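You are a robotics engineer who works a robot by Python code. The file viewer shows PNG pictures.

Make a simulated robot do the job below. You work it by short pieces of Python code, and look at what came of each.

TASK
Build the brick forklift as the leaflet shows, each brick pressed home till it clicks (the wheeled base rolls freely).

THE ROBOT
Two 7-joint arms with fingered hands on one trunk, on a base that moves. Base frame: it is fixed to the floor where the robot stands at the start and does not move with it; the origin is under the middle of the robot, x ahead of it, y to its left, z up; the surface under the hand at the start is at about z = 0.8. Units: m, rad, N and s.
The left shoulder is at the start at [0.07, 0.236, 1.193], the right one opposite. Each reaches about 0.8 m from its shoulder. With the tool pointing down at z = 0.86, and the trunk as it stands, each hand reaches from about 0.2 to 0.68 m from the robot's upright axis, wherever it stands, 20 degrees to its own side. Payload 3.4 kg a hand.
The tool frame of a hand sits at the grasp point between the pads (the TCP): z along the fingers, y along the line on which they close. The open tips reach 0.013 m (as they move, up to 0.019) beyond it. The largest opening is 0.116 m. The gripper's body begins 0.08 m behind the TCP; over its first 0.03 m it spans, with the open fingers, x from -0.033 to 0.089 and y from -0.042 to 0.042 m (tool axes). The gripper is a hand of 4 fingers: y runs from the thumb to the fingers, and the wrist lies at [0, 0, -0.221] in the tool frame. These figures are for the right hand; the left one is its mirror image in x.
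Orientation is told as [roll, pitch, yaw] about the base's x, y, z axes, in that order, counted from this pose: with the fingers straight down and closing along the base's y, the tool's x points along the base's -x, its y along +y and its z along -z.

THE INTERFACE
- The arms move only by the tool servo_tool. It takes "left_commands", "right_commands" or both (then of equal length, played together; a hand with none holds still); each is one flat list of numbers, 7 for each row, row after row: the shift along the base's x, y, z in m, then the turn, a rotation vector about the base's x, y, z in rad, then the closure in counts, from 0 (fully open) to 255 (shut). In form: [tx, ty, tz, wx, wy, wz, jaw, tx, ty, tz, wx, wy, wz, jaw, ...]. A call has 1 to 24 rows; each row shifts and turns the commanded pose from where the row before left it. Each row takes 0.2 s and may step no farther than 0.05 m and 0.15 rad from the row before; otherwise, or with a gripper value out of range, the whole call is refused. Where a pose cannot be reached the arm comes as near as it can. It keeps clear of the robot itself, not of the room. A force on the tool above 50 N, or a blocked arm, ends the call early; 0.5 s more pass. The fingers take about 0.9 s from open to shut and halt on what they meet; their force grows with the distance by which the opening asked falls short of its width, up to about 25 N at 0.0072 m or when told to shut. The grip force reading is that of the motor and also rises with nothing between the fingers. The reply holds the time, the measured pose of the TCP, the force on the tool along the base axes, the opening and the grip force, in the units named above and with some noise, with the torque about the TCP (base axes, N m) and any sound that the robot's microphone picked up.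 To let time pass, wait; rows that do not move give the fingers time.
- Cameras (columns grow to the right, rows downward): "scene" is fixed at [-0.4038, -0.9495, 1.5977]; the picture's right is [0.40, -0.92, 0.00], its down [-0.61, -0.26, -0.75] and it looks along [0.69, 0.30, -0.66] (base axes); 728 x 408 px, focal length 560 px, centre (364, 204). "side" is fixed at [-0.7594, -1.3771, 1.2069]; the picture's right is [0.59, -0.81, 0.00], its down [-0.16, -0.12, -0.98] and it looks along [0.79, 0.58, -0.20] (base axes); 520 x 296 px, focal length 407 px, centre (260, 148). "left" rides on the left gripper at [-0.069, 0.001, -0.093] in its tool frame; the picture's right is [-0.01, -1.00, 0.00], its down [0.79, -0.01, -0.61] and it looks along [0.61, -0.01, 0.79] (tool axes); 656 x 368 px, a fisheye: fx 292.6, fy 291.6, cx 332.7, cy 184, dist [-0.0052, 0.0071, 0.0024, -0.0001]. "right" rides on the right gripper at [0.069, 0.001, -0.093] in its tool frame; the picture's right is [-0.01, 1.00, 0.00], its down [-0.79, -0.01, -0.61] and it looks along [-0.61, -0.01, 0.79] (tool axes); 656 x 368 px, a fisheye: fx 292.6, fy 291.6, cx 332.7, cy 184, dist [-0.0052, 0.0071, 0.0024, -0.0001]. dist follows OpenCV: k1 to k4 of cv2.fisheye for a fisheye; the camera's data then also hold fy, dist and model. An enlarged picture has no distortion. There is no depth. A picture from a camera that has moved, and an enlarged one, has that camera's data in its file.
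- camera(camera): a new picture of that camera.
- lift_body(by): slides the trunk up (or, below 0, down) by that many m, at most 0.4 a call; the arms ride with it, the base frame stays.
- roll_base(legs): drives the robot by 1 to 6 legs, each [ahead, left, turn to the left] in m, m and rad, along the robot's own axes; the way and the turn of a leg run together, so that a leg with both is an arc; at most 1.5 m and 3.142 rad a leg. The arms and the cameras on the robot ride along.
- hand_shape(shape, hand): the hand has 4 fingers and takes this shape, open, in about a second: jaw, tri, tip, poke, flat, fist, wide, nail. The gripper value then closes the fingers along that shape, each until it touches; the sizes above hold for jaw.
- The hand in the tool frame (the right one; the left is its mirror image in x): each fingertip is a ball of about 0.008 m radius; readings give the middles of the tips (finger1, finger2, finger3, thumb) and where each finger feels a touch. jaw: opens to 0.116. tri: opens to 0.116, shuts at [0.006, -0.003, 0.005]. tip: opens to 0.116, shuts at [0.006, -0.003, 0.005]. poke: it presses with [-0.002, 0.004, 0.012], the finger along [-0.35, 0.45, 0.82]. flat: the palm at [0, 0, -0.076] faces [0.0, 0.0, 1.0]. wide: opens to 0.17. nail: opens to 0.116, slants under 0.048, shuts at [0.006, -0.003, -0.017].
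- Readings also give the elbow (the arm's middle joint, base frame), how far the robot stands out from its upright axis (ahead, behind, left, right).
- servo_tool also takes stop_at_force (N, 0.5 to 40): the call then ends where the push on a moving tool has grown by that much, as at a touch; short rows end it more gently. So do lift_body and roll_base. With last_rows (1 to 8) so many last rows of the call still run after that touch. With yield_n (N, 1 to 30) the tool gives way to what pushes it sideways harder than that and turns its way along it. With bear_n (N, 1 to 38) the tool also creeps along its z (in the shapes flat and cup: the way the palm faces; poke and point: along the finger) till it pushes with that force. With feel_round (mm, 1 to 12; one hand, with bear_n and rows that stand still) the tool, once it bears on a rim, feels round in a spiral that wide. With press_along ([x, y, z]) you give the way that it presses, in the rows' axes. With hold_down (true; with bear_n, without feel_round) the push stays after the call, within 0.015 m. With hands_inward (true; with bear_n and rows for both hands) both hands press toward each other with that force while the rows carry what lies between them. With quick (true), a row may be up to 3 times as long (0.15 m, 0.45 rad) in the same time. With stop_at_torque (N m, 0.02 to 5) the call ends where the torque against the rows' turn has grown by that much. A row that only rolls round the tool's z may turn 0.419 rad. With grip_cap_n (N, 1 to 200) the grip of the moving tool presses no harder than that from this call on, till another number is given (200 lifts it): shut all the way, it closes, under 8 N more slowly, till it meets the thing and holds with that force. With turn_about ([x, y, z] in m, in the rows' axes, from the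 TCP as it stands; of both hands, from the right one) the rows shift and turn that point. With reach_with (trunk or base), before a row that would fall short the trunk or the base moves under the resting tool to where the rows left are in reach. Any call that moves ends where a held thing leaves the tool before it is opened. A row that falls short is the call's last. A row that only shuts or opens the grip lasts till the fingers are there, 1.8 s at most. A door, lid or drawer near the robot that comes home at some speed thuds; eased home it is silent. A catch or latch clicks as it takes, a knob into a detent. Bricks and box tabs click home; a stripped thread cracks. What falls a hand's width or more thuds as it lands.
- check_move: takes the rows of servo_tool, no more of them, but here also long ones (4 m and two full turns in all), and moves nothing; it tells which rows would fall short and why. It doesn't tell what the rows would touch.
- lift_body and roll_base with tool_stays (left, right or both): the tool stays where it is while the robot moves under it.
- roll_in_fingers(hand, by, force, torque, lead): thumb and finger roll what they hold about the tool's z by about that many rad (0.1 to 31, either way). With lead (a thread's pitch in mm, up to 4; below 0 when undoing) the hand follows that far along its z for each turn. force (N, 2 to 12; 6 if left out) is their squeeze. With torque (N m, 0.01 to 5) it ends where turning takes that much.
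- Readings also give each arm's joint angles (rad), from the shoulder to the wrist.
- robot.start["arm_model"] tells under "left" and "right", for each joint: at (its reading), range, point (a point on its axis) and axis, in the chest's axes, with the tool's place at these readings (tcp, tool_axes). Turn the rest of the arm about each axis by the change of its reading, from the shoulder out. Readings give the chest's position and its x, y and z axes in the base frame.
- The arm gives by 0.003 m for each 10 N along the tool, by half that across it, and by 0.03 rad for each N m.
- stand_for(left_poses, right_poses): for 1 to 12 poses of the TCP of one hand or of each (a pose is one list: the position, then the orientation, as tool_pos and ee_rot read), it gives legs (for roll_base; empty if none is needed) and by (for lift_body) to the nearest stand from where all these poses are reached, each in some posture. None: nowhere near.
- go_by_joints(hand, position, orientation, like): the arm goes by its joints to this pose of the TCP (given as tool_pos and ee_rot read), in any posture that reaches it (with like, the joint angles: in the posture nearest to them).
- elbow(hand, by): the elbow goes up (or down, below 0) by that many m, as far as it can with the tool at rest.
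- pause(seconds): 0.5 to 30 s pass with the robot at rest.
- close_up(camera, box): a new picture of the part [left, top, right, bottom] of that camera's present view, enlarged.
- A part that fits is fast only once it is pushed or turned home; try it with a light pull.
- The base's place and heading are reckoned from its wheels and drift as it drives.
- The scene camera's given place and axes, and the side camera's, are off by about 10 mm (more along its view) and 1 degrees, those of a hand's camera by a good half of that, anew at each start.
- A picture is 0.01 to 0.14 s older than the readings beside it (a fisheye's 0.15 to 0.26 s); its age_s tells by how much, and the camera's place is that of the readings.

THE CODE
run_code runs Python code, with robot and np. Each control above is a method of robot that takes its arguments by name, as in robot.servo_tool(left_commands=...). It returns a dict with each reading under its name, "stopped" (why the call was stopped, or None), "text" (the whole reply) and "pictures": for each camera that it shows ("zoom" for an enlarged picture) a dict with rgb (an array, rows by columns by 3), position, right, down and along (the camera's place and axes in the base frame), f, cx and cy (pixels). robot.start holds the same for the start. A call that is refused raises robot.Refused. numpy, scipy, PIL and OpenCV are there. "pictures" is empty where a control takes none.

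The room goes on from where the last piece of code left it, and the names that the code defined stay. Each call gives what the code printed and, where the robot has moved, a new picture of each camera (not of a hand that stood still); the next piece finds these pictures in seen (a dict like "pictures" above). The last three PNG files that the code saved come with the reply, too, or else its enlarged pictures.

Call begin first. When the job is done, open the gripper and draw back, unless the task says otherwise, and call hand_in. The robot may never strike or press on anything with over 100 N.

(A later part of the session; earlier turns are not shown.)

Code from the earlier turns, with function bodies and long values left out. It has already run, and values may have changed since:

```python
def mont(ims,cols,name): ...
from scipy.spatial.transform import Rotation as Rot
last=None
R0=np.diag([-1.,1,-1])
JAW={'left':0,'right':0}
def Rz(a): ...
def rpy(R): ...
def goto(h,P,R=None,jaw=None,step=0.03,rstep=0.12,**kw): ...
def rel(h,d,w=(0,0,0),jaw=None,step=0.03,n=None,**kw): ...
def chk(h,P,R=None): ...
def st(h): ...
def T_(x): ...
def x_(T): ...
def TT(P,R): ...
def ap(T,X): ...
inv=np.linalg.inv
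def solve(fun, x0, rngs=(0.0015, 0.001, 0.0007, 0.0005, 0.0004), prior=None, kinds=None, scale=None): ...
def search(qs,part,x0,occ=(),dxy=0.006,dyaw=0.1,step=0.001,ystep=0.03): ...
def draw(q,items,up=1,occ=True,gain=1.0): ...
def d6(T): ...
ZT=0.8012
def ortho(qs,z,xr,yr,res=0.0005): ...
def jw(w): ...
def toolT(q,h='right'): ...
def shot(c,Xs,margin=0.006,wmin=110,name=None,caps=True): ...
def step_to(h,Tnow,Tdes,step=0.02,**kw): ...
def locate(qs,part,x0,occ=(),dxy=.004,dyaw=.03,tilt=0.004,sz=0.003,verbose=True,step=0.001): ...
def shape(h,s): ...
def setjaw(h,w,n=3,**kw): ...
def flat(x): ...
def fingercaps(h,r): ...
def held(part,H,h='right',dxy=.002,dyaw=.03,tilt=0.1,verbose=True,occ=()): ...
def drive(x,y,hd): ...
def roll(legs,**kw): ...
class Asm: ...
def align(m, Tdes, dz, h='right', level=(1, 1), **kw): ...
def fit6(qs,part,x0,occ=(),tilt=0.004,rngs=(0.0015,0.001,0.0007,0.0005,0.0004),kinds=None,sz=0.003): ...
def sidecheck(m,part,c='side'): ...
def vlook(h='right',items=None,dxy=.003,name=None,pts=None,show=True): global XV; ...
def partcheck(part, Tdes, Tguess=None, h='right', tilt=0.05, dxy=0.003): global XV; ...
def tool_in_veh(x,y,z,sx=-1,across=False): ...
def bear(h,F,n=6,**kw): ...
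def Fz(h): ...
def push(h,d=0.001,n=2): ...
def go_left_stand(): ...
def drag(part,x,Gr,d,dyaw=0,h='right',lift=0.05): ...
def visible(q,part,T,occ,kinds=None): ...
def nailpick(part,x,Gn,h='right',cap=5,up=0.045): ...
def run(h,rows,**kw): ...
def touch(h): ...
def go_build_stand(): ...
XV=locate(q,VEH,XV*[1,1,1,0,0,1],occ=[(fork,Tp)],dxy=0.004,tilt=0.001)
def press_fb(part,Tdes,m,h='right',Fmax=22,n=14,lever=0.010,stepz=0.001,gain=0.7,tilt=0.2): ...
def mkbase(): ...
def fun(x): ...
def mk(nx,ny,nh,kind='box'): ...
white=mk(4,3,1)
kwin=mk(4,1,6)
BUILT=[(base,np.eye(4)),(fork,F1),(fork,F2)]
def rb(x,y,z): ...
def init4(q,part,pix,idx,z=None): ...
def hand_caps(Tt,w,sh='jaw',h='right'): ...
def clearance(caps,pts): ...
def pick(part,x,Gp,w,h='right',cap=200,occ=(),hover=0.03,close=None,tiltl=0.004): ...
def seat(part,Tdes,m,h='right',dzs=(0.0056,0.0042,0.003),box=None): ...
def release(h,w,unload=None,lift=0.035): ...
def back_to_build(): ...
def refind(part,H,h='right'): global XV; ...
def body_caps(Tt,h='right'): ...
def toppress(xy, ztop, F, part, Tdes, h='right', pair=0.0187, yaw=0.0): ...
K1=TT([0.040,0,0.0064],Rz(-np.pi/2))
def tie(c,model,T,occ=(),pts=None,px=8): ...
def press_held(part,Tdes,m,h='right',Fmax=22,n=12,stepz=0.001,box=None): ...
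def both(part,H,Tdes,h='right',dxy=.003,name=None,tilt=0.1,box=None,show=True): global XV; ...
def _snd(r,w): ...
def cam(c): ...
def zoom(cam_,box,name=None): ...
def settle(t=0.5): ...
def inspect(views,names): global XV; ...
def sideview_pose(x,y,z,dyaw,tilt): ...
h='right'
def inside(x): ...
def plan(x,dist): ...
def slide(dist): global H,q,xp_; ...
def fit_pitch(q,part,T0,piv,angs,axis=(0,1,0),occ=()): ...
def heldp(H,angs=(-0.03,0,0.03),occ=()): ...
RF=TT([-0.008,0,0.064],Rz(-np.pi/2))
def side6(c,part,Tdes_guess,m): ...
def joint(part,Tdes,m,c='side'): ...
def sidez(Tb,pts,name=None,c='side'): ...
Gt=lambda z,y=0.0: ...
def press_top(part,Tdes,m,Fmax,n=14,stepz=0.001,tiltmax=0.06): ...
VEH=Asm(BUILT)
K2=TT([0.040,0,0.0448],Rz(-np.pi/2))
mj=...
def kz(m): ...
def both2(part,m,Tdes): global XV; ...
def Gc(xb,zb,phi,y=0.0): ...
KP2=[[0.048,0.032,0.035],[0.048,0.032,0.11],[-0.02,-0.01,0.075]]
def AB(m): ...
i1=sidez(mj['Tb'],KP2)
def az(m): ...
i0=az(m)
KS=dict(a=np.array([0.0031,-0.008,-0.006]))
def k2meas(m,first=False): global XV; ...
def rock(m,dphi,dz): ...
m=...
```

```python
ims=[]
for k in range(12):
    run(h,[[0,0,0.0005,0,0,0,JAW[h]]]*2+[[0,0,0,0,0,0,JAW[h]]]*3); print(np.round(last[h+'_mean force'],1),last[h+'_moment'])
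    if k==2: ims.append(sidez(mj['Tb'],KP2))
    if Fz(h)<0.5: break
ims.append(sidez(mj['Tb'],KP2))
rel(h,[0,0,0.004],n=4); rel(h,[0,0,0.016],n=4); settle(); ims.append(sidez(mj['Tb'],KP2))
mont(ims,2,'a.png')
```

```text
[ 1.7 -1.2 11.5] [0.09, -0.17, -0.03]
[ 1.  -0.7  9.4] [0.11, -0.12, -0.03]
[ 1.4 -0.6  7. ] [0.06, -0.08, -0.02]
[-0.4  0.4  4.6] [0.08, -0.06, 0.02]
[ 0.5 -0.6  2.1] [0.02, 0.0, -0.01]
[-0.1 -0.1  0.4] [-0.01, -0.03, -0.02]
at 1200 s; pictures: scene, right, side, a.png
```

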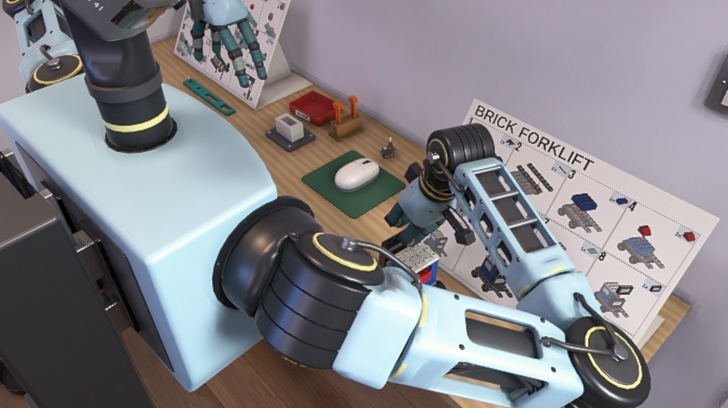

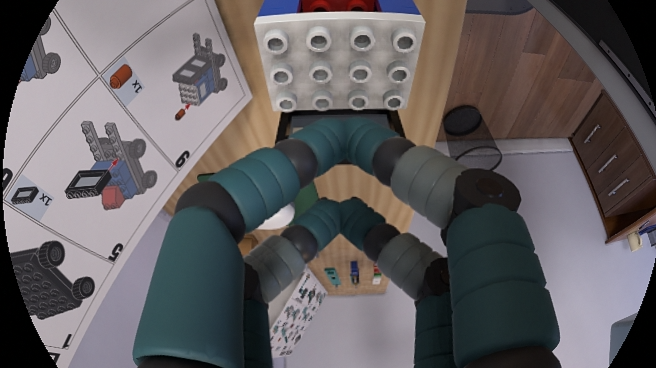

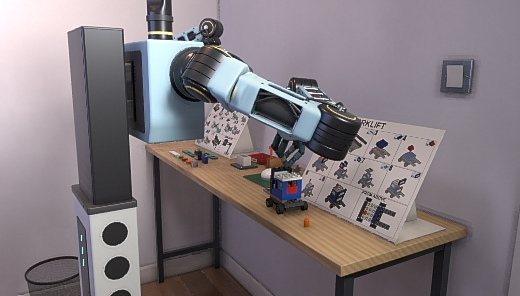

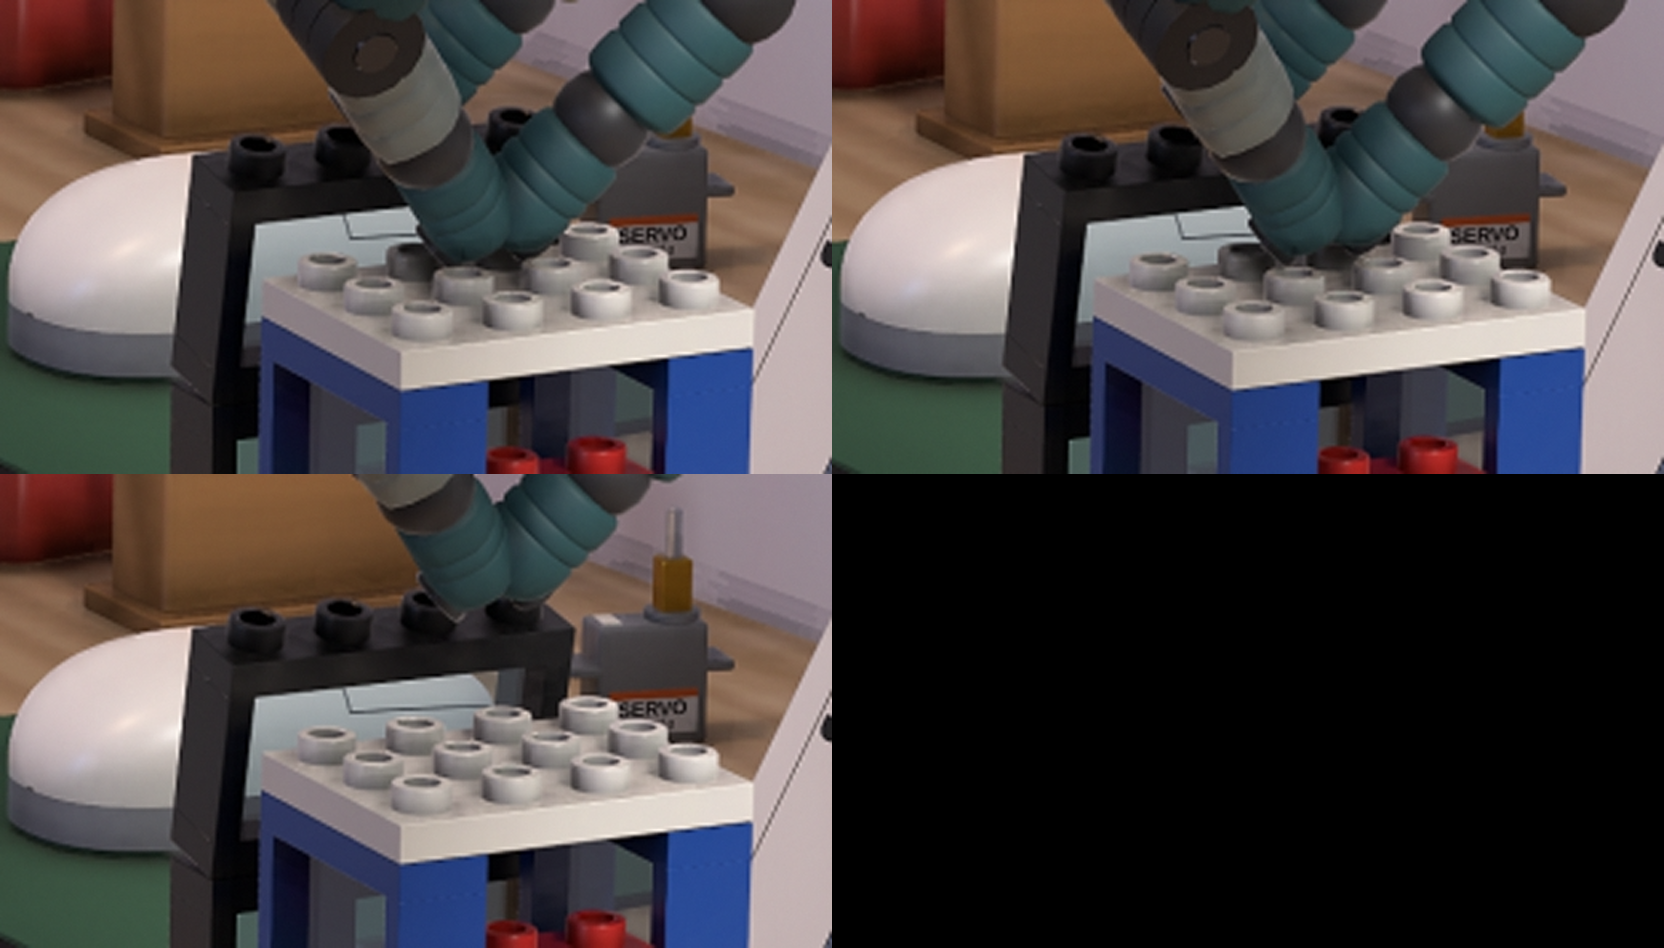

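```python
rel(h,[0,0,0.015])
Td=flat(XV)@TT([0.034,0,0.125],Rz(-np.pi/2)@R0)
goto(h,Td[:3,3]+[0,0,0.01],Td[:3,:3],jaw=jw(0.05),step=0.015); goto(h,Td[:3,3]); settle(); st(h)
def lean(a,g): return TT([0.040,0,0.0448+g],Rot.from_rotvec([0,a,0]).as_matrix()@Rz(-np.pi/2))
q=shot(h,ap(T_(XV),np.r_[VEH.X,ap(K2,kwin.X)]),margin=0.008)
XV=locate(q,VEH,XV*[1,1,1,0,0,1],occ=[(kwin,T_(XV)@lean(-0.19,0.0015))],dxy=0.006)
best=None
for a in np.arange(-0.28,-0.1,0.02):
    x,i=fit6([q],kwin,x_(T_(XV)@lean(a,-a*0.008)),occ=[(VEH,T_(XV))],tilt=0.1)
    if best is None or i['n']*i['inl']>best[0]: best=(i['n']*i['inl'],x,i)
m=partcheck(kwin,K2,inv(T_(XV))@T_(best[1]))
VK=Asm([b for b in BUILT if b[1] is not K1]); print(len(BUILT),[x_(b[1])[:3] for b in BUILT])
x,i=fit6([m['q']],kwin,x_(m['Tv']@K1),occ=[(VK,m['Tv']),(kwin,m['Tp'])],tilt=0.05); print('K1',d6(inv(K1)@inv(m['Tv'])@T_(x))*1000,i['n'],i['inl'])
mont([m['im'],kz(m)],2,'a.png')
```

```text
right P [ 0.1915 -0.7629  0.9612] rpy [-0.003 -0.007 -0.559] F [0.28, -0.53, -0.2] M [0.0, 0.01, 0.01] w 0.0496 gf 0.0
  fit [ 0.1721 -0.7917  0.8332  0.0004 -0.0016  1.0127] n 1014 med 0.25 inl 0.95
  off its seat mm [0.4  0.23 1.5 ] mrad [  -2.9 -182.8   -1.3] | n 1029 239 inl 0.94 0.98
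10 [array([0., 0., 0.]), array([0.032, 0.024, 0.   ]), array([ 0.032, -0.024,  0.   ]), array([-0.016 ,  0.    ,  0.0064]), array([0.016 , 0.    , 0.0064]), array([-0.016 ,  0.    ,  0.0256]), array([0.04  , 0.    , 0.0064]), array([-0.008 , -0.024 ,  0.0256]), array([-0.008 ,  0.024 ,  0.0256]), array([-0.008,  0.   ,  0.064])]
K1 [-0.4654 -0.3054  4.0083  4.4186 -6.1896 -7.1445] 45 0.9777777777777777
at 1207 s; pictures: scene, right, side, a.png
```

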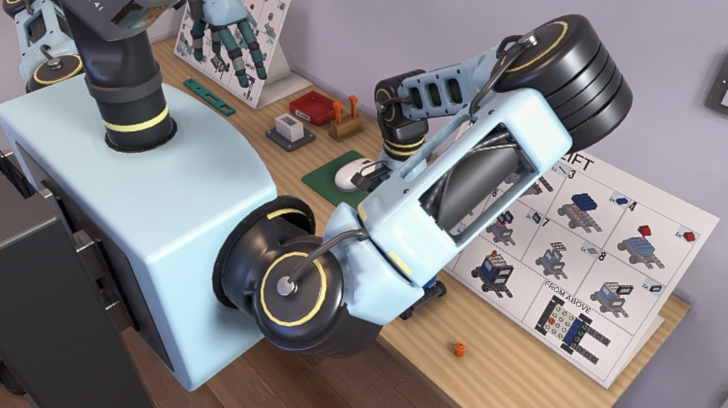

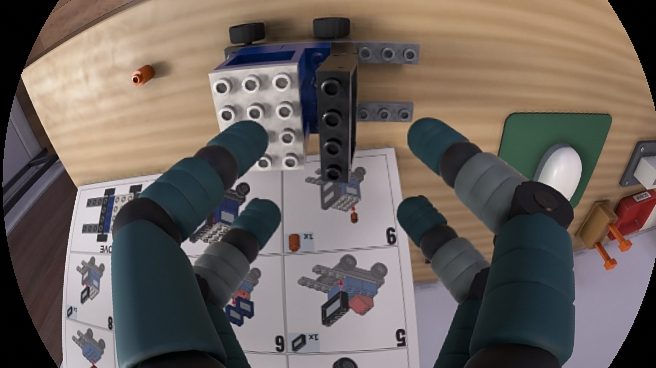

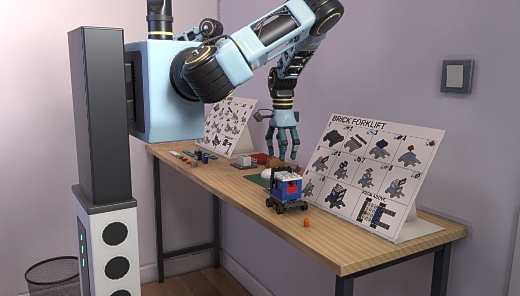

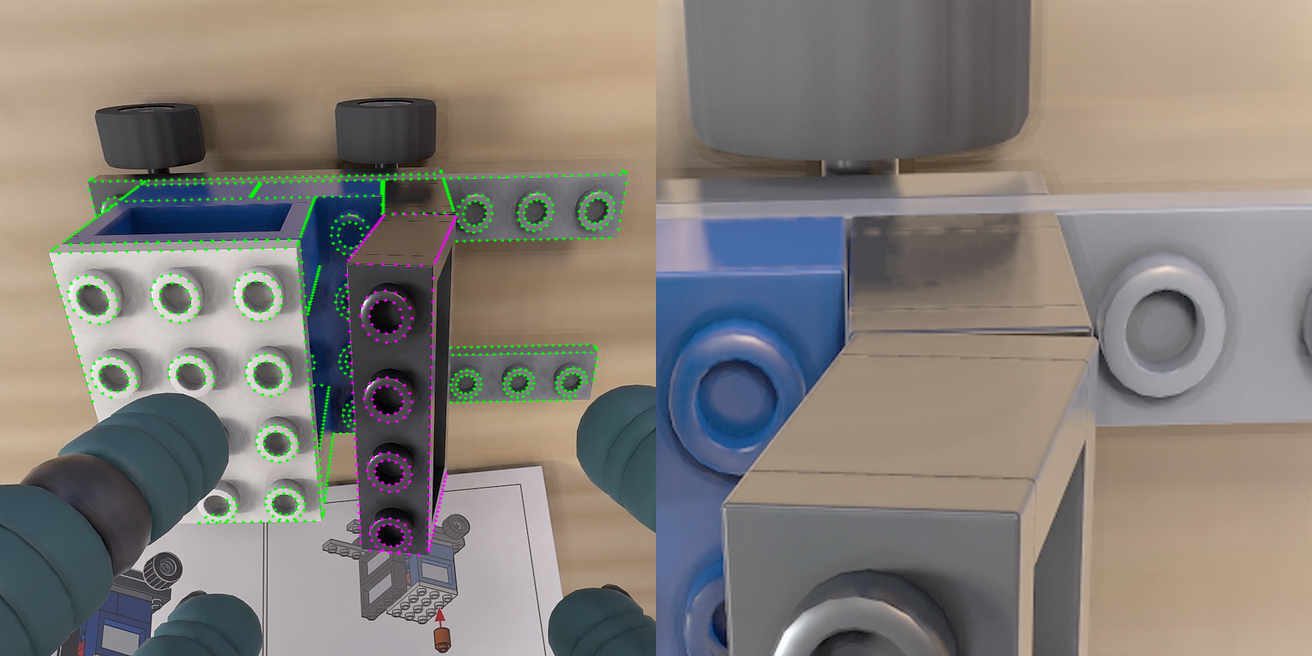

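```python
Gv=lambda x,z,a=0.0,y=0.0: TT([x,y,z],Rot.from_rotvec([0,a,0]).as_matrix()@Rz(-np.pi/2)@R0)
def kcheck(m,tilt=0.1):
    # vehicle with its pitch free, and the upper mast window on it
    global XV
    A=inv(m['Tv'])@m['Tp']
    q=shot(h,ap(T_(XV),np.r_[VEH.X,ap(A,kwin.X)]),margin=0.006); best=None
    for dp in (0,0.04):
        T0=flat(XV*[1,1,0,0,0,1]+[0,0,0.833,0,0,0])@TT([0.032,0,-0.016],Rot.from_rotvec([0,dp,0]).as_matrix())@TT([-0.032,0,0.016],np.eye(3))
        xs=search([q],VEH,x_(T0),[(kwin,T0@A)],dxy=0.005,dyaw=0.015,ystep=0.015,step=0.001)
        x,i=fit6([q],VEH,xs,[(kwin,T_(xs)@A)],tilt=np.array([0.004,0.08]))
        if best is None or i['n']*i['inl']>best[0]: best=(i['n']*i['inl'],x,i)
    XV=best[1]; Tv=T_(XV); iv=best[2]; best=None
    e0=d6(inv(K2)@A); a0=(K2[:3,:3]@e0[3:])[1]; g0=A[2,3]-0.0448
    for a in a0+np.array([-0.03,0,0.03,0.06,0.1,0.14,0.18]):
        if a>0.08: continue
        x,i=fit6([q],kwin,x_(Tv@lean(a,g0)),occ=[(VEH,Tv)],tilt=tilt)
        if best is None or i['n']*i['inl']>best[0]: best=(i['n']*i['inl'],x,i)
    Tp=T_(best[1]); e=d6(inv(K2)@inv(Tv)@Tp); e=np.r_[K2[:3,:3]@e[:3],K2[:3,:3]@e[3:]]; Tt=toolT(q,h); G=inv(Tv)@Tt
    print('  K2 mm',(e[:3]*1000).round(2),'mrad',(e[3:]*1000).round(0),'nose %.0f'%(-Tv[2,0]*1000),'inl %.2f %.2f'%(iv['inl'],best[2]['inl']),'| tool',(G[:3,3]*1000).round(1),'lean %.0f'%(-G[0,2]*1000),'F',np.round(last.get(h+'_mean force',last[h+'_wrist_force']),1))
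    return dict(q=q,Tt=Tt,Tp=Tp,Tv=Tv,H=inv(Tt)@Tp,e=e,im=draw(q,[(VEH,Tv),(kwin,Tp)],gain=1.4))
setjaw(h,0.0205,n=4)
step_to(h,m['Tt'],m['Tv']@Gv(0.0338,0.105),step=0.006,stop_at_force=2); settle(); m=kcheck(m)
step_to(h,m['Tt'],m['Tv']@Gv(0.0338,0.098),step=0.003,stop_at_force=2); settle(); m=kcheck(m)
step_to(h,m['Tt'],m['Tv']@Gv(0.0338,0.0905),step=0.0015,stop_at_force=1.5); settle(); m=kcheck(m); touch(h)
step_to(h,m['Tt'],m['Tv']@Gv(0.0338,0.0872),step=0.0007,stop_at_force=1.5); settle(); m=kcheck(m); touch(h)
mont([m['im'],sidez(mj['Tb'],KP2)],2,'a.png')
```

```text
move mm [ -0.5768  -1.6157 -22.2003] mrad [6.9154 4.7414 0.319 ]
  K2 mm [0.36 0.21 1.44] mrad [  -3. -182.   -1.] nose -2 inl 0.93 0.94 | tool [ 34.5   0.1 104.3] lean 1 F [-0.4 -0.3  0. ]
  move mm [-0.3417 -0.6461 -6.2862] mrad [-0.8567 -3.1729  0.477 ]
  K2 mm [0.24 0.1  1.32] mrad [  -3. -179.   -1.] nose -3 inl 0.94 0.92 | tool [33.6 -0.4 98. ] lean 1 F [ 0.1 -0.1  0.4]
  move mm [-0.21    0.451  -7.4985] mrad [-1.2364 -3.2821  0.6804]
  K2 mm [0.18 0.09 1.29] mrad [  -3. -178.   -2.] nose -3 inl 0.93 0.90 | tool [33.9  0.3 91.4] lean 1 F [ 0.1 -0.  -0.3]
  touch None
  move mm [ 0.2224 -0.2877 -4.2276] mrad [-1.1248 -3.3273  0.7913]
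  K2 mm [0.15 0.07 1.29] mrad [  -4. -177.   -3.] nose -3 inl 0.93 0.93 | tool [34.2 -0.  86.9] lean -6 F [-0.1  0.2  0. ]
  touch None
at 1216 s; pictures: scene, right, side, a.png
```

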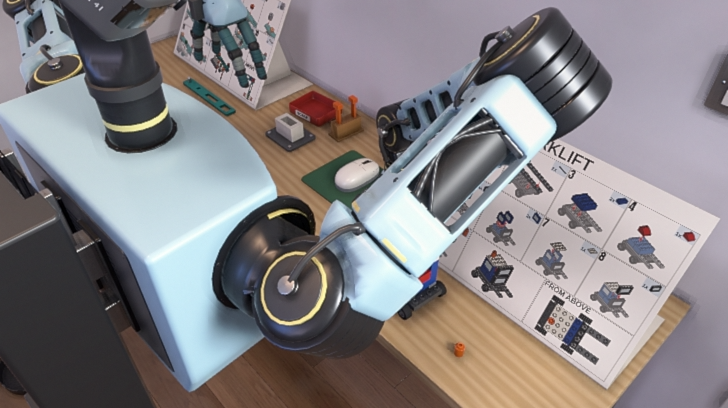

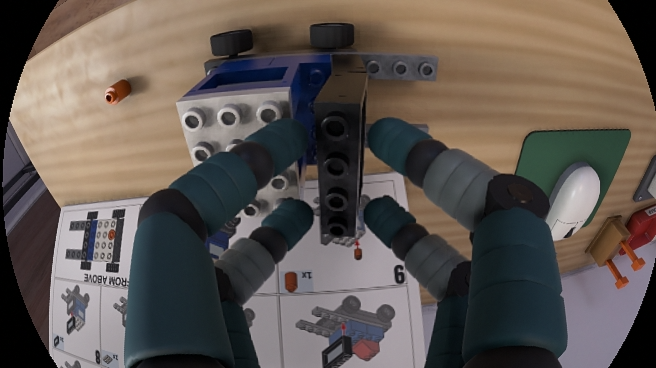

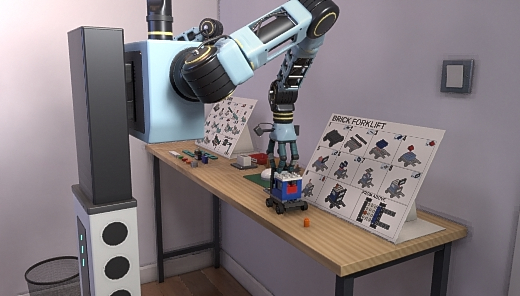

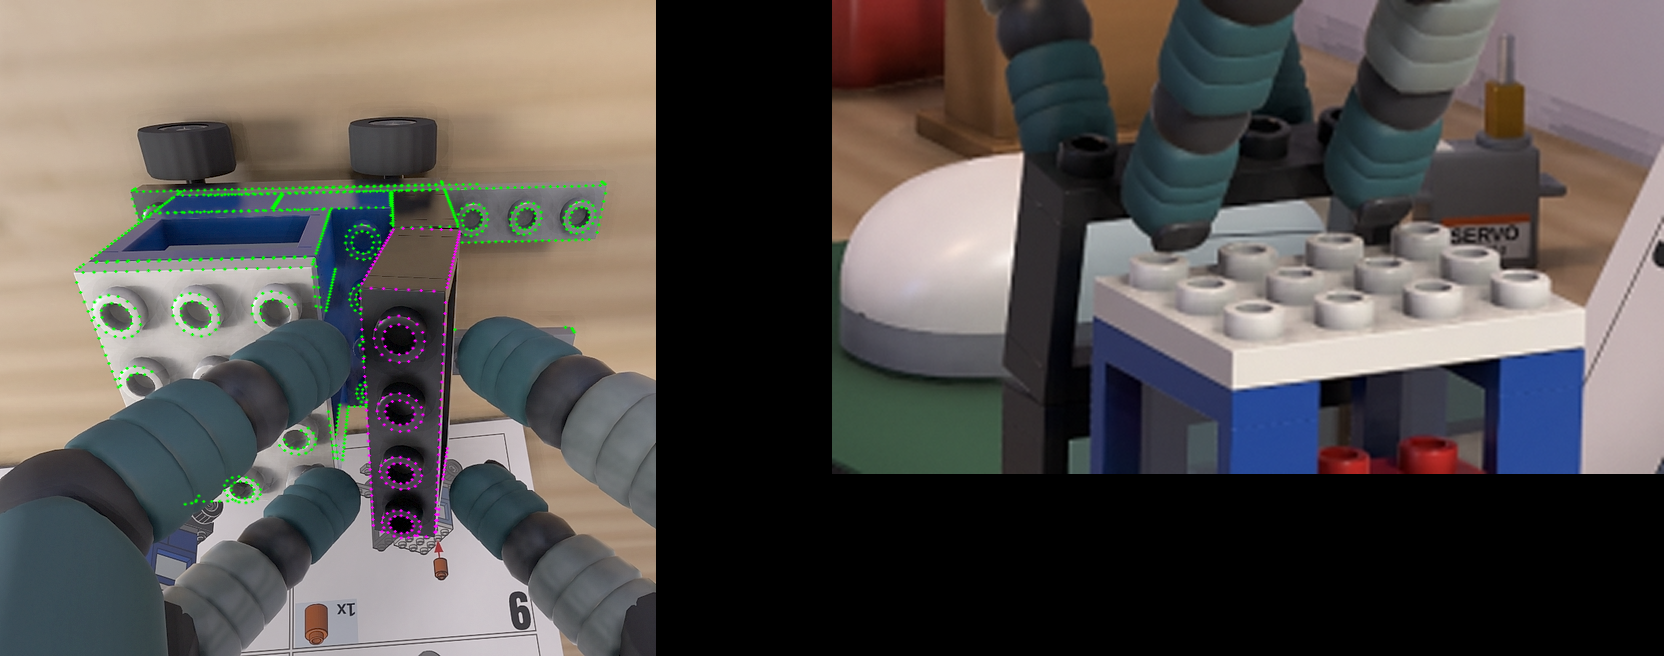

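```python
r=rel(h,[0,0,-0.0012],n=4,stop_at_force=1.0); settle()
if r['stopped']: rel(h,[0,0,0.0006],n=2); settle()
m=kcheck(m)
run(h,[[0,0,0,0,0,0,255]]*4,grip_cap_n=8); settle(1.0); st(h); touch(h); m=kcheck(m)
run(h,[[0,0,0,0,0,0,255]]*4,grip_cap_n=14); settle(1.0); st(h); touch(h); m=kcheck(m)
mont([m['im'],sidez(mj['Tb'],KP2)],2,'a.png')
```

```text
K2 mm [0.09 0.05 1.24] mrad [  -4. -176.   -3.] nose -1 inl 0.93 0.92 | tool [34.2 -0.1 85.7] lean -5 F [-0.2  0.4  0.2]
right P [ 0.1898 -0.7643  0.9202] rpy [ 0.008  0.    -0.558] F [0.13, -0.17, 0.23] M [0.04, -0.01, -0.04] w 0.0123 gf 8.4
  touch [[0.0187, 0.0103, 0.0047], [-0.0192, 0.0077, 0.005], [-0.019, -0.0077, 0.0048], [0.0196, -0.0068, 0.0051]]
  K2 mm [0.18 0.08 1.36] mrad [  -5. -179.   -2.] nose -1 inl 0.93 0.94 | tool [33.6 -0.1 85.9] lean -6 F [ 0.1 -0.2  0.2]
right P [ 0.1898 -0.7643  0.9203] rpy [ 0.008 -0.002 -0.558] F [0.08, -0.21, 0.8] M [0.03, 0.0, 0.03] w 0.0133 gf 14.1
  touch [[0.0186, 0.0093, 0.0045], [-0.0185, 0.0078, 0.0049], [-0.0183, -0.0065, 0.0055], [0.0187, -0.0076, 0.0053]]
  K2 mm [0.09 0.07 1.29] mrad [  -4. -177.   -2.] nose -1 inl 0.92 0.98 | tool [33.2 -0.1 86. ] lean -6 F [ 0.1 -0.2  0.8]
at 1222 s; pictures: scene, right, side, a.png
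```

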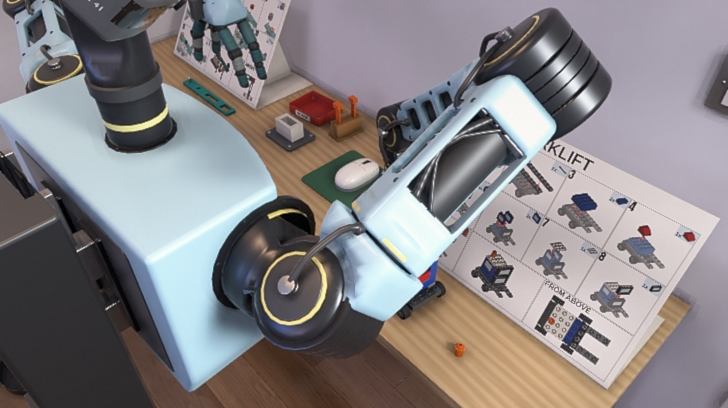

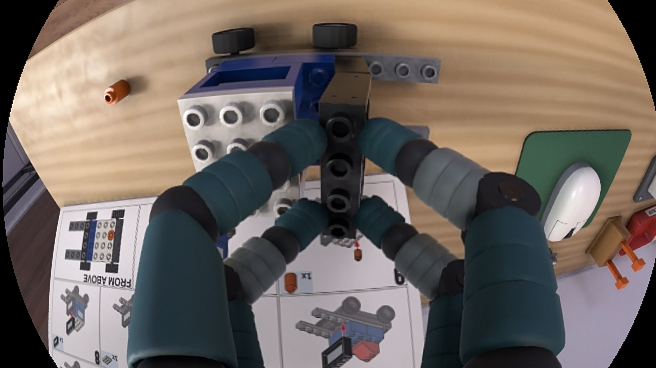

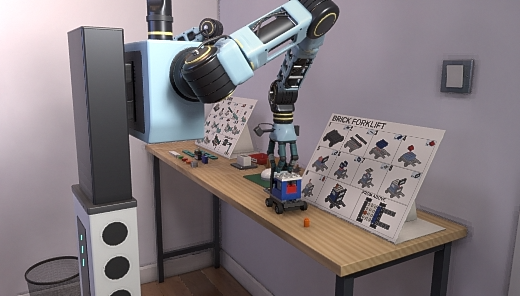

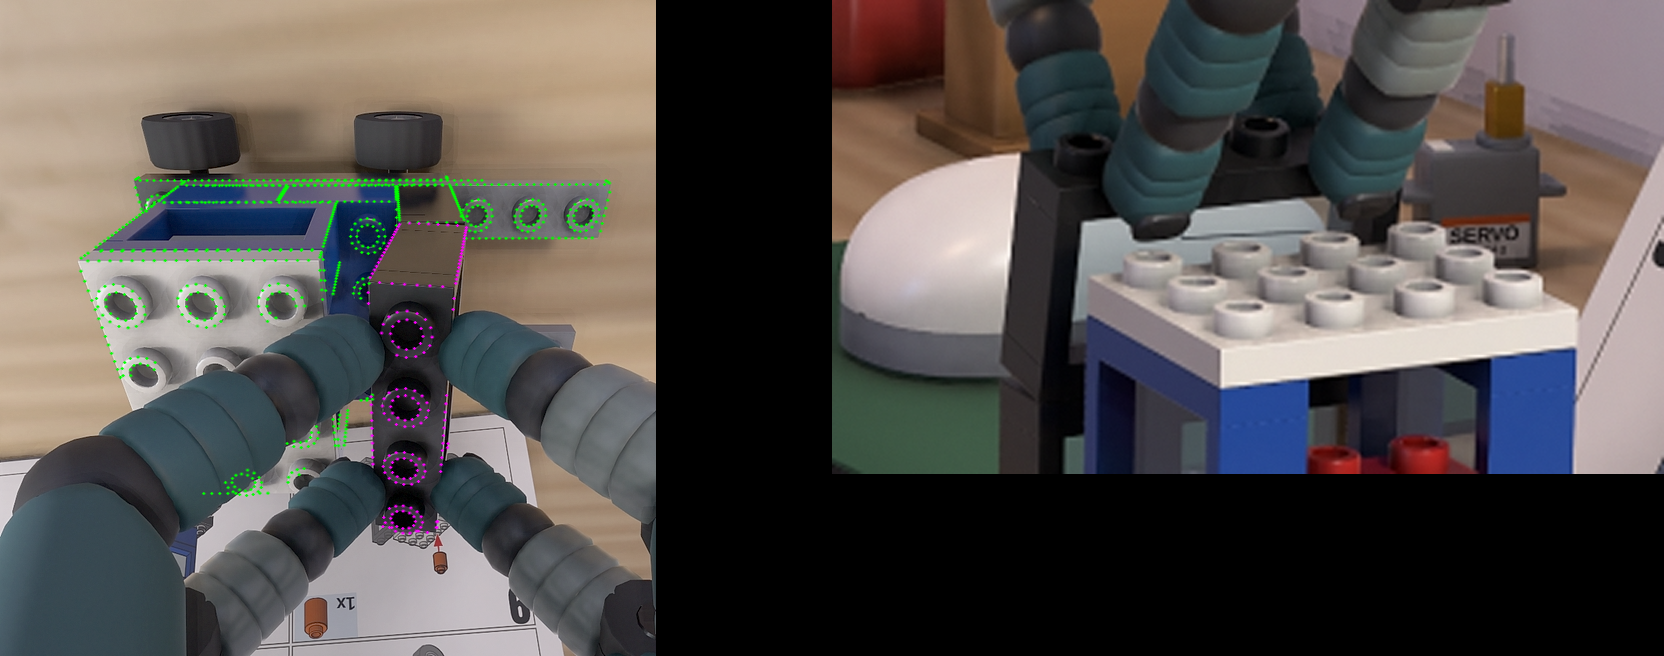

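```python
def turn(m,P,da,dz=0.0,dx=0.0):
    Pw=ap(m['Tv'],np.array(P)); Rv=flat(x_(m['Tv']))[:3,:3]; w=Rv@[0,da,0]; p=m['Tt'][:3,3]-Pw
    d=Rot.from_rotvec(w).apply(p)-p+Rv@[dx,0,-dz]
    r=run(h,[[*(d/3),*(w/3),JAW[h]]]*3+[[0,0,0,0,0,0,JAW[h]]]*4); return 'click' in r['text'].lower()
for k in range(9):
    da=min(0.022,-m['e'][4]-0.003)
    c=turn(m,[0.040,0,0.0462],da,dz=np.clip((1.0-Fz(h))*0.0002,-0.0004,0.0003)); m=kcheck(m)
    if c or -m['Tv'][2,0]>0.025 or m['e'][4]>-0.012: break
mont([m['im'],sidez(mj['Tb'],KP2)],2,'a.png')
```

```text
K2 mm [0.29 0.12 1.43] mrad [  -4. -180.   -1.] nose -2 inl 0.93 0.95 | tool [33.4 -0.2 86.1] lean 18 F [-0.5  0.6  1.4]
  K2 mm [0.23 0.12 1.38] mrad [  -3. -173.   -2.] nose -2 inl 0.94 0.93 | tool [33.8 -0.1 86.3] lean 40 F [-0.2  0.5  1.7]
  K2 mm [0.28 0.12 1.42] mrad [  -3. -168.   -3.] nose -3 inl 0.94 0.95 | tool [34.2 -0.2 86.5] lean 60 F [-0.6  0.1  1.7]
  > heard: pop
  K2 mm [-1.93  0.08  1.77] mrad [  -3. -126.  -22.] nose -3 inl 0.92 0.83 | tool [30.4 -0.4 88.3] lean 84 F [-0.3  0.2  5.2]
  K2 mm [-1.22  0.33  2.77] mrad [  -4. -112.  -11.] nose -1 inl 0.91 0.77 | tool [31.6 -0.9 89.4] lean 111 F [-0.3  0.2  8.3]
  > heard: click
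  K2 mm [-1.75  0.49  3.34] mrad [  2. -42. -26.] nose -2 inl 0.92 0.83 | tool [33.  -1.4 92.8] lean 127 F [ 1.  -1.  13.7]
at 1231 s; pictures: scene, right, side, a.png
```

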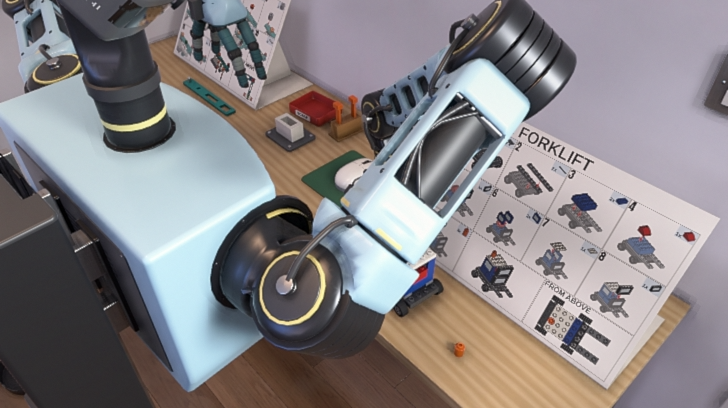

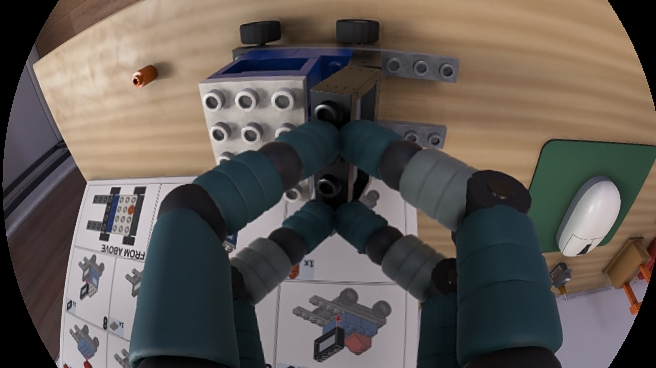

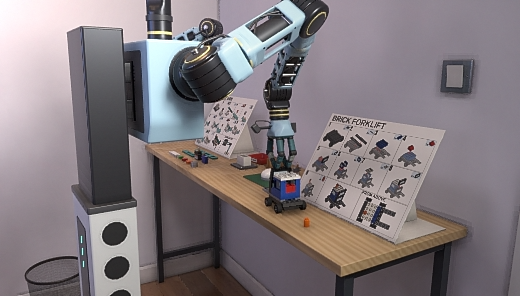

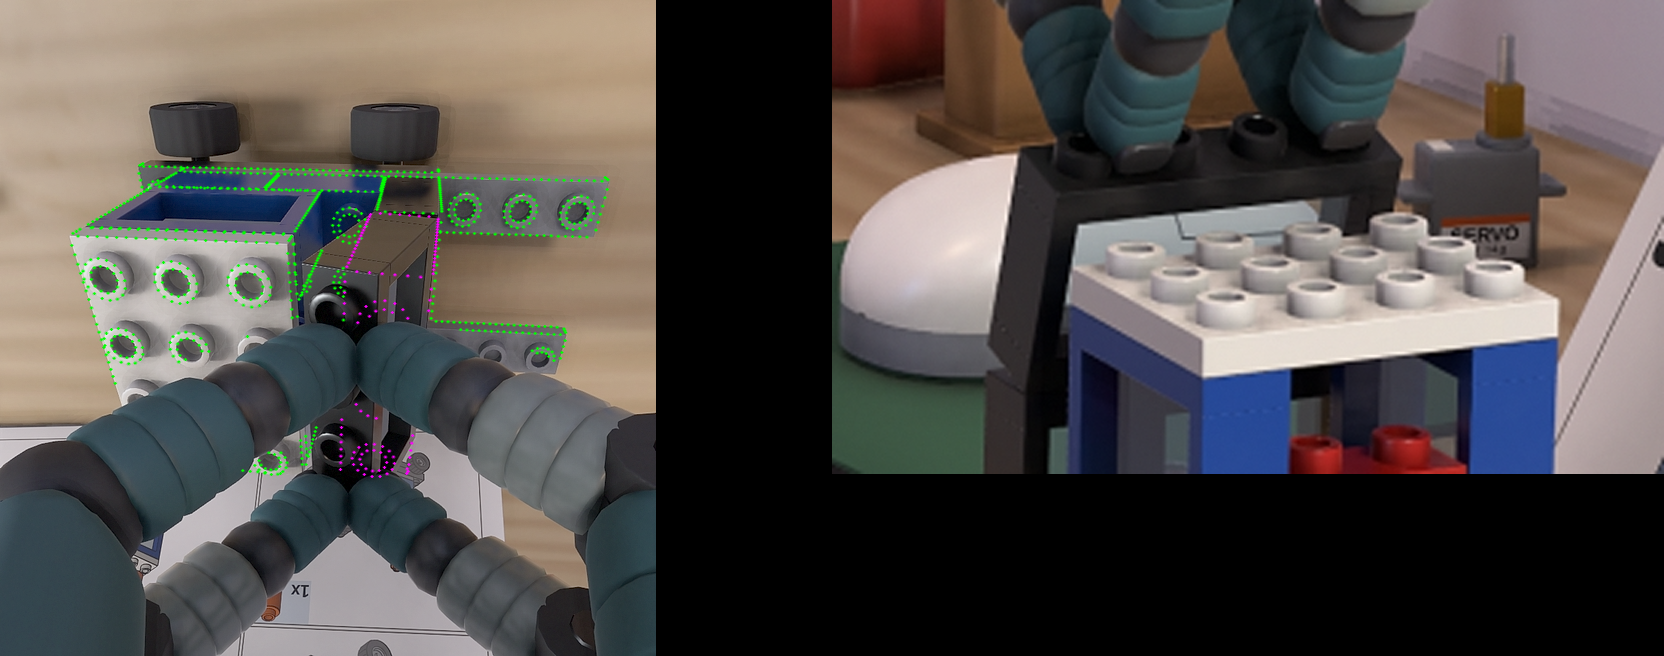

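```python
st(h); touch(h)
Tv=m['Tv']
z1=shot(h,ap(Tv,np.array([[0.02,0.032,0.0],[0.056,0.032,0.0],[0.02,0.032,0.06]])),margin=0.004,wmin=60)
Tb=mj['Tb']@TT([0.014,0,0],np.eye(3))
s1=sidez(Tb,[[0.06,0.032,-0.005],[0.048,0.032,0.055],[0.0,0.032,0.03]])
s2=sidez(Tb,[[0.1,0.032,-0.03],[0.048,0.032,0.1],[-0.05,-0.04,-0.03]])
mont([draw(z1,[],gain=1.8),s1,s2],2,'a.png')
```

```text
right P [ 0.1959 -0.7595  0.9261] rpy [-0.127 -0.008 -0.56 ] F [1.05, -0.97, 13.68] M [-0.06, -0.05, 0.0] w 0.0094 gf 5.0
  touch [[0.0199, 0.0038, 0.0057], [-0.0185, 0.0029, 0.0064], [-0.0188, -0.0059, 0.0077], [0.0196, -0.0042, 0.0072]]
at 1231 s; pictures: a.png
```

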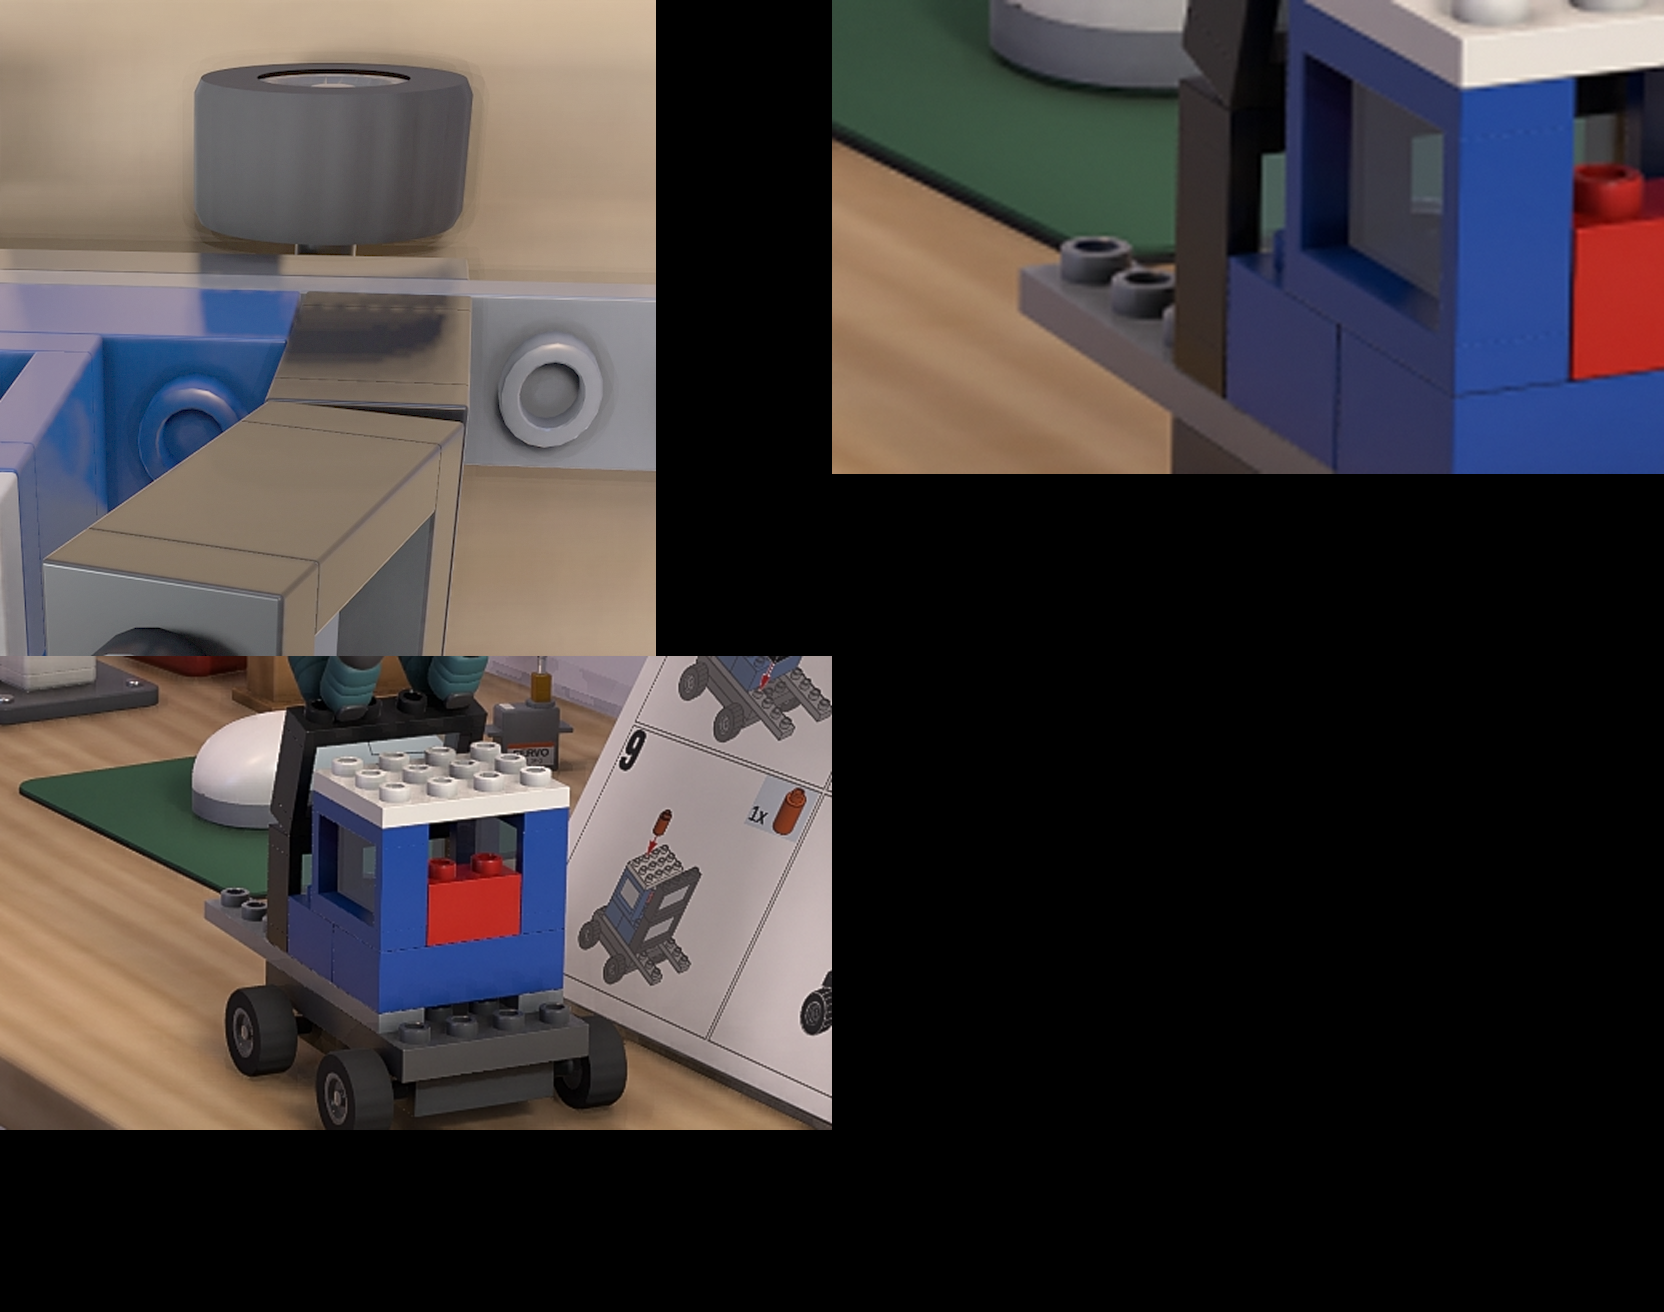

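```python
for k in range(6):
    run(h,[[0,0,0.0004,0,0,0,JAW[h]]]*2+[[0,0,0,0,0,0,JAW[h]]]*3); print(np.round(last[h+'_mean force'],1),last[h+'_gripper_width'],last[h+'_finger_force'])
    if Fz(h)<7: break
def kcheck(m,angs=None,tilt=0.1):
    global XV
    A=inv(m['Tv'])@m['Tp']
    q=shot('right',ap(T_(XV),np.r_[VEH.X,ap(A,kwin.X)]),margin=0.006); best=None
    for dp in (0,0.04):
        T0=flat(XV*[1,1,0,0,0,1]+[0,0,0.833,0,0,0])@TT([0.032,0,-0.016],Rot.from_rotvec([0,dp,0]).as_matrix())@TT([-0.032,0,0.016],np.eye(3))
        xs=search([q],VEH,x_(T0),[(kwin,T0@A)],dxy=0.005,dyaw=0.015,ystep=0.015,step=0.001)
        x,i=fit6([q],VEH,xs,[(kwin,T_(xs)@A)],tilt=np.array([0.004,0.08]))
        if best is None or i['n']*i['inl']>best[0]: best=(i['n']*i['inl'],x,i)
    XV=best[1]; Tv=T_(XV); iv=best[2]; best=None
    e0=d6(inv(K2)@A); a0=(K2[:3,:3]@e0[3:])[1]
    for a in (a0+np.arange(-0.12,0.16,0.03) if angs is None else angs):
        if a>0.08 or a<-0.5: continue
        x,i=fit6([q],kwin,x_(Tv@lean(a,abs(a)*0.008)),occ=[(VEH,Tv)],tilt=tilt)
        s=i['n']*i['inl']**2
        if best is None or s>best[0]: best=(s,x,i)
    Tp=T_(best[1]); e=d6(inv(K2)@inv(Tv)@Tp); e=np.r_[K2[:3,:3]@e[:3],K2[:3,:3]@e[3:]]; Tt=toolT(q,'right'); G=inv(Tv)@Tt
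    print('  K2 mm',(e[:3]*1000).round(2),'mrad',(e[3:]*1000).round(0),'nose %.0f'%(-Tv[2,0]*1000),'inl %.2f %.2f n %d'%(iv['inl'],best[2]['inl'],best[2]['n']),'| tool',(G[:3,3]*1000).round(1),'lean %.0f'%(-G[0,2]*1000),'F',np.round(last.get('right_mean force',last['right_wrist_force']),1))
    return dict(q=q,Tt=Tt,Tp=Tp,Tv=Tv,H=inv(Tt)@Tp,e=e,im=draw(q,[(VEH,Tv),(kwin,Tp)],gain=1.4))
m=dict(m,Tp=m['Tv']@lean(-0.3,0.0024)); m=kcheck(m,np.arange(-0.42,-0.18,0.02)); print(XV)
zq=shot('right',ap(m['Tv'],np.array([[0.1,0.06,-0.03],[0.35,-0.15,-0.03]])),margin=0.03)
ob=ortho([zq],ZT+0.015,(0.15,0.5),(-0.85,-0.4),res=0.001) if False else None
mont([m['im'],zq['rgb']],2,'a.png')
def GL(x,y,z,th):
    R=Rot.from_rotvec([0,th,0]).as_matrix()@R0; return TT(np.array([x,y,z])-R@np.array([-0.019,0,0.005]),R)
st('left'); print(last['left_elbow'])
Tl=flat(XV)@GL(0.0875+0.05,0.024,0.0032+0.07,0.96); print(Tl[:3,3],rpy(Tl[:3,:3])); print(chk('left',Tl[:3,3],Tl[:3,:3])[:600])
```

```text
> heard: pop, click
[ 0.4 -0.2 13.4] 0.0078 13.6
[ 0.3 -0.6 12.6] 0.0078 14.1
[ 0.3 -0.2  9.3] 0.0078 14.1
[ 0.8 -0.3  7.3] 0.0074 14.3
[ 0.3 -0.5  4.7] 0.0073 13.8
  K2 mm [-0.37  0.24  2.07] mrad [   3. -282.   -2.] nose -1 inl 0.91 0.97 n 125 | tool [33.6 -1.4 93.5] lean 127 F [ 0.3 -0.5  4.7]
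[ 0.1755 -0.7868  0.8333 -0.0023 -0.0011  0.9989]
left P [ 0.2901 -0.4149  1.121 ] rpy [ 0.     0.002 -0.414] F [-0.17, 0.01, 0.2] M [0.02, -0.01, -0.02] w 0.1159 gf 0.1
[0.1875, -0.1564, 1.216]
[ 0.2261 -0.6639  0.9249] [0.     0.96   0.9989]
every row is in reach
left fingertips at the last pose, as now bent (base frame): [[0.176, -0.623, 0.906], [0.164, -0.641, 0.937], [0.275, -0.713, 0.937], [0.287, -0.694, 0.906]]
at 1237 s; pictures: scene, side, a.png
```

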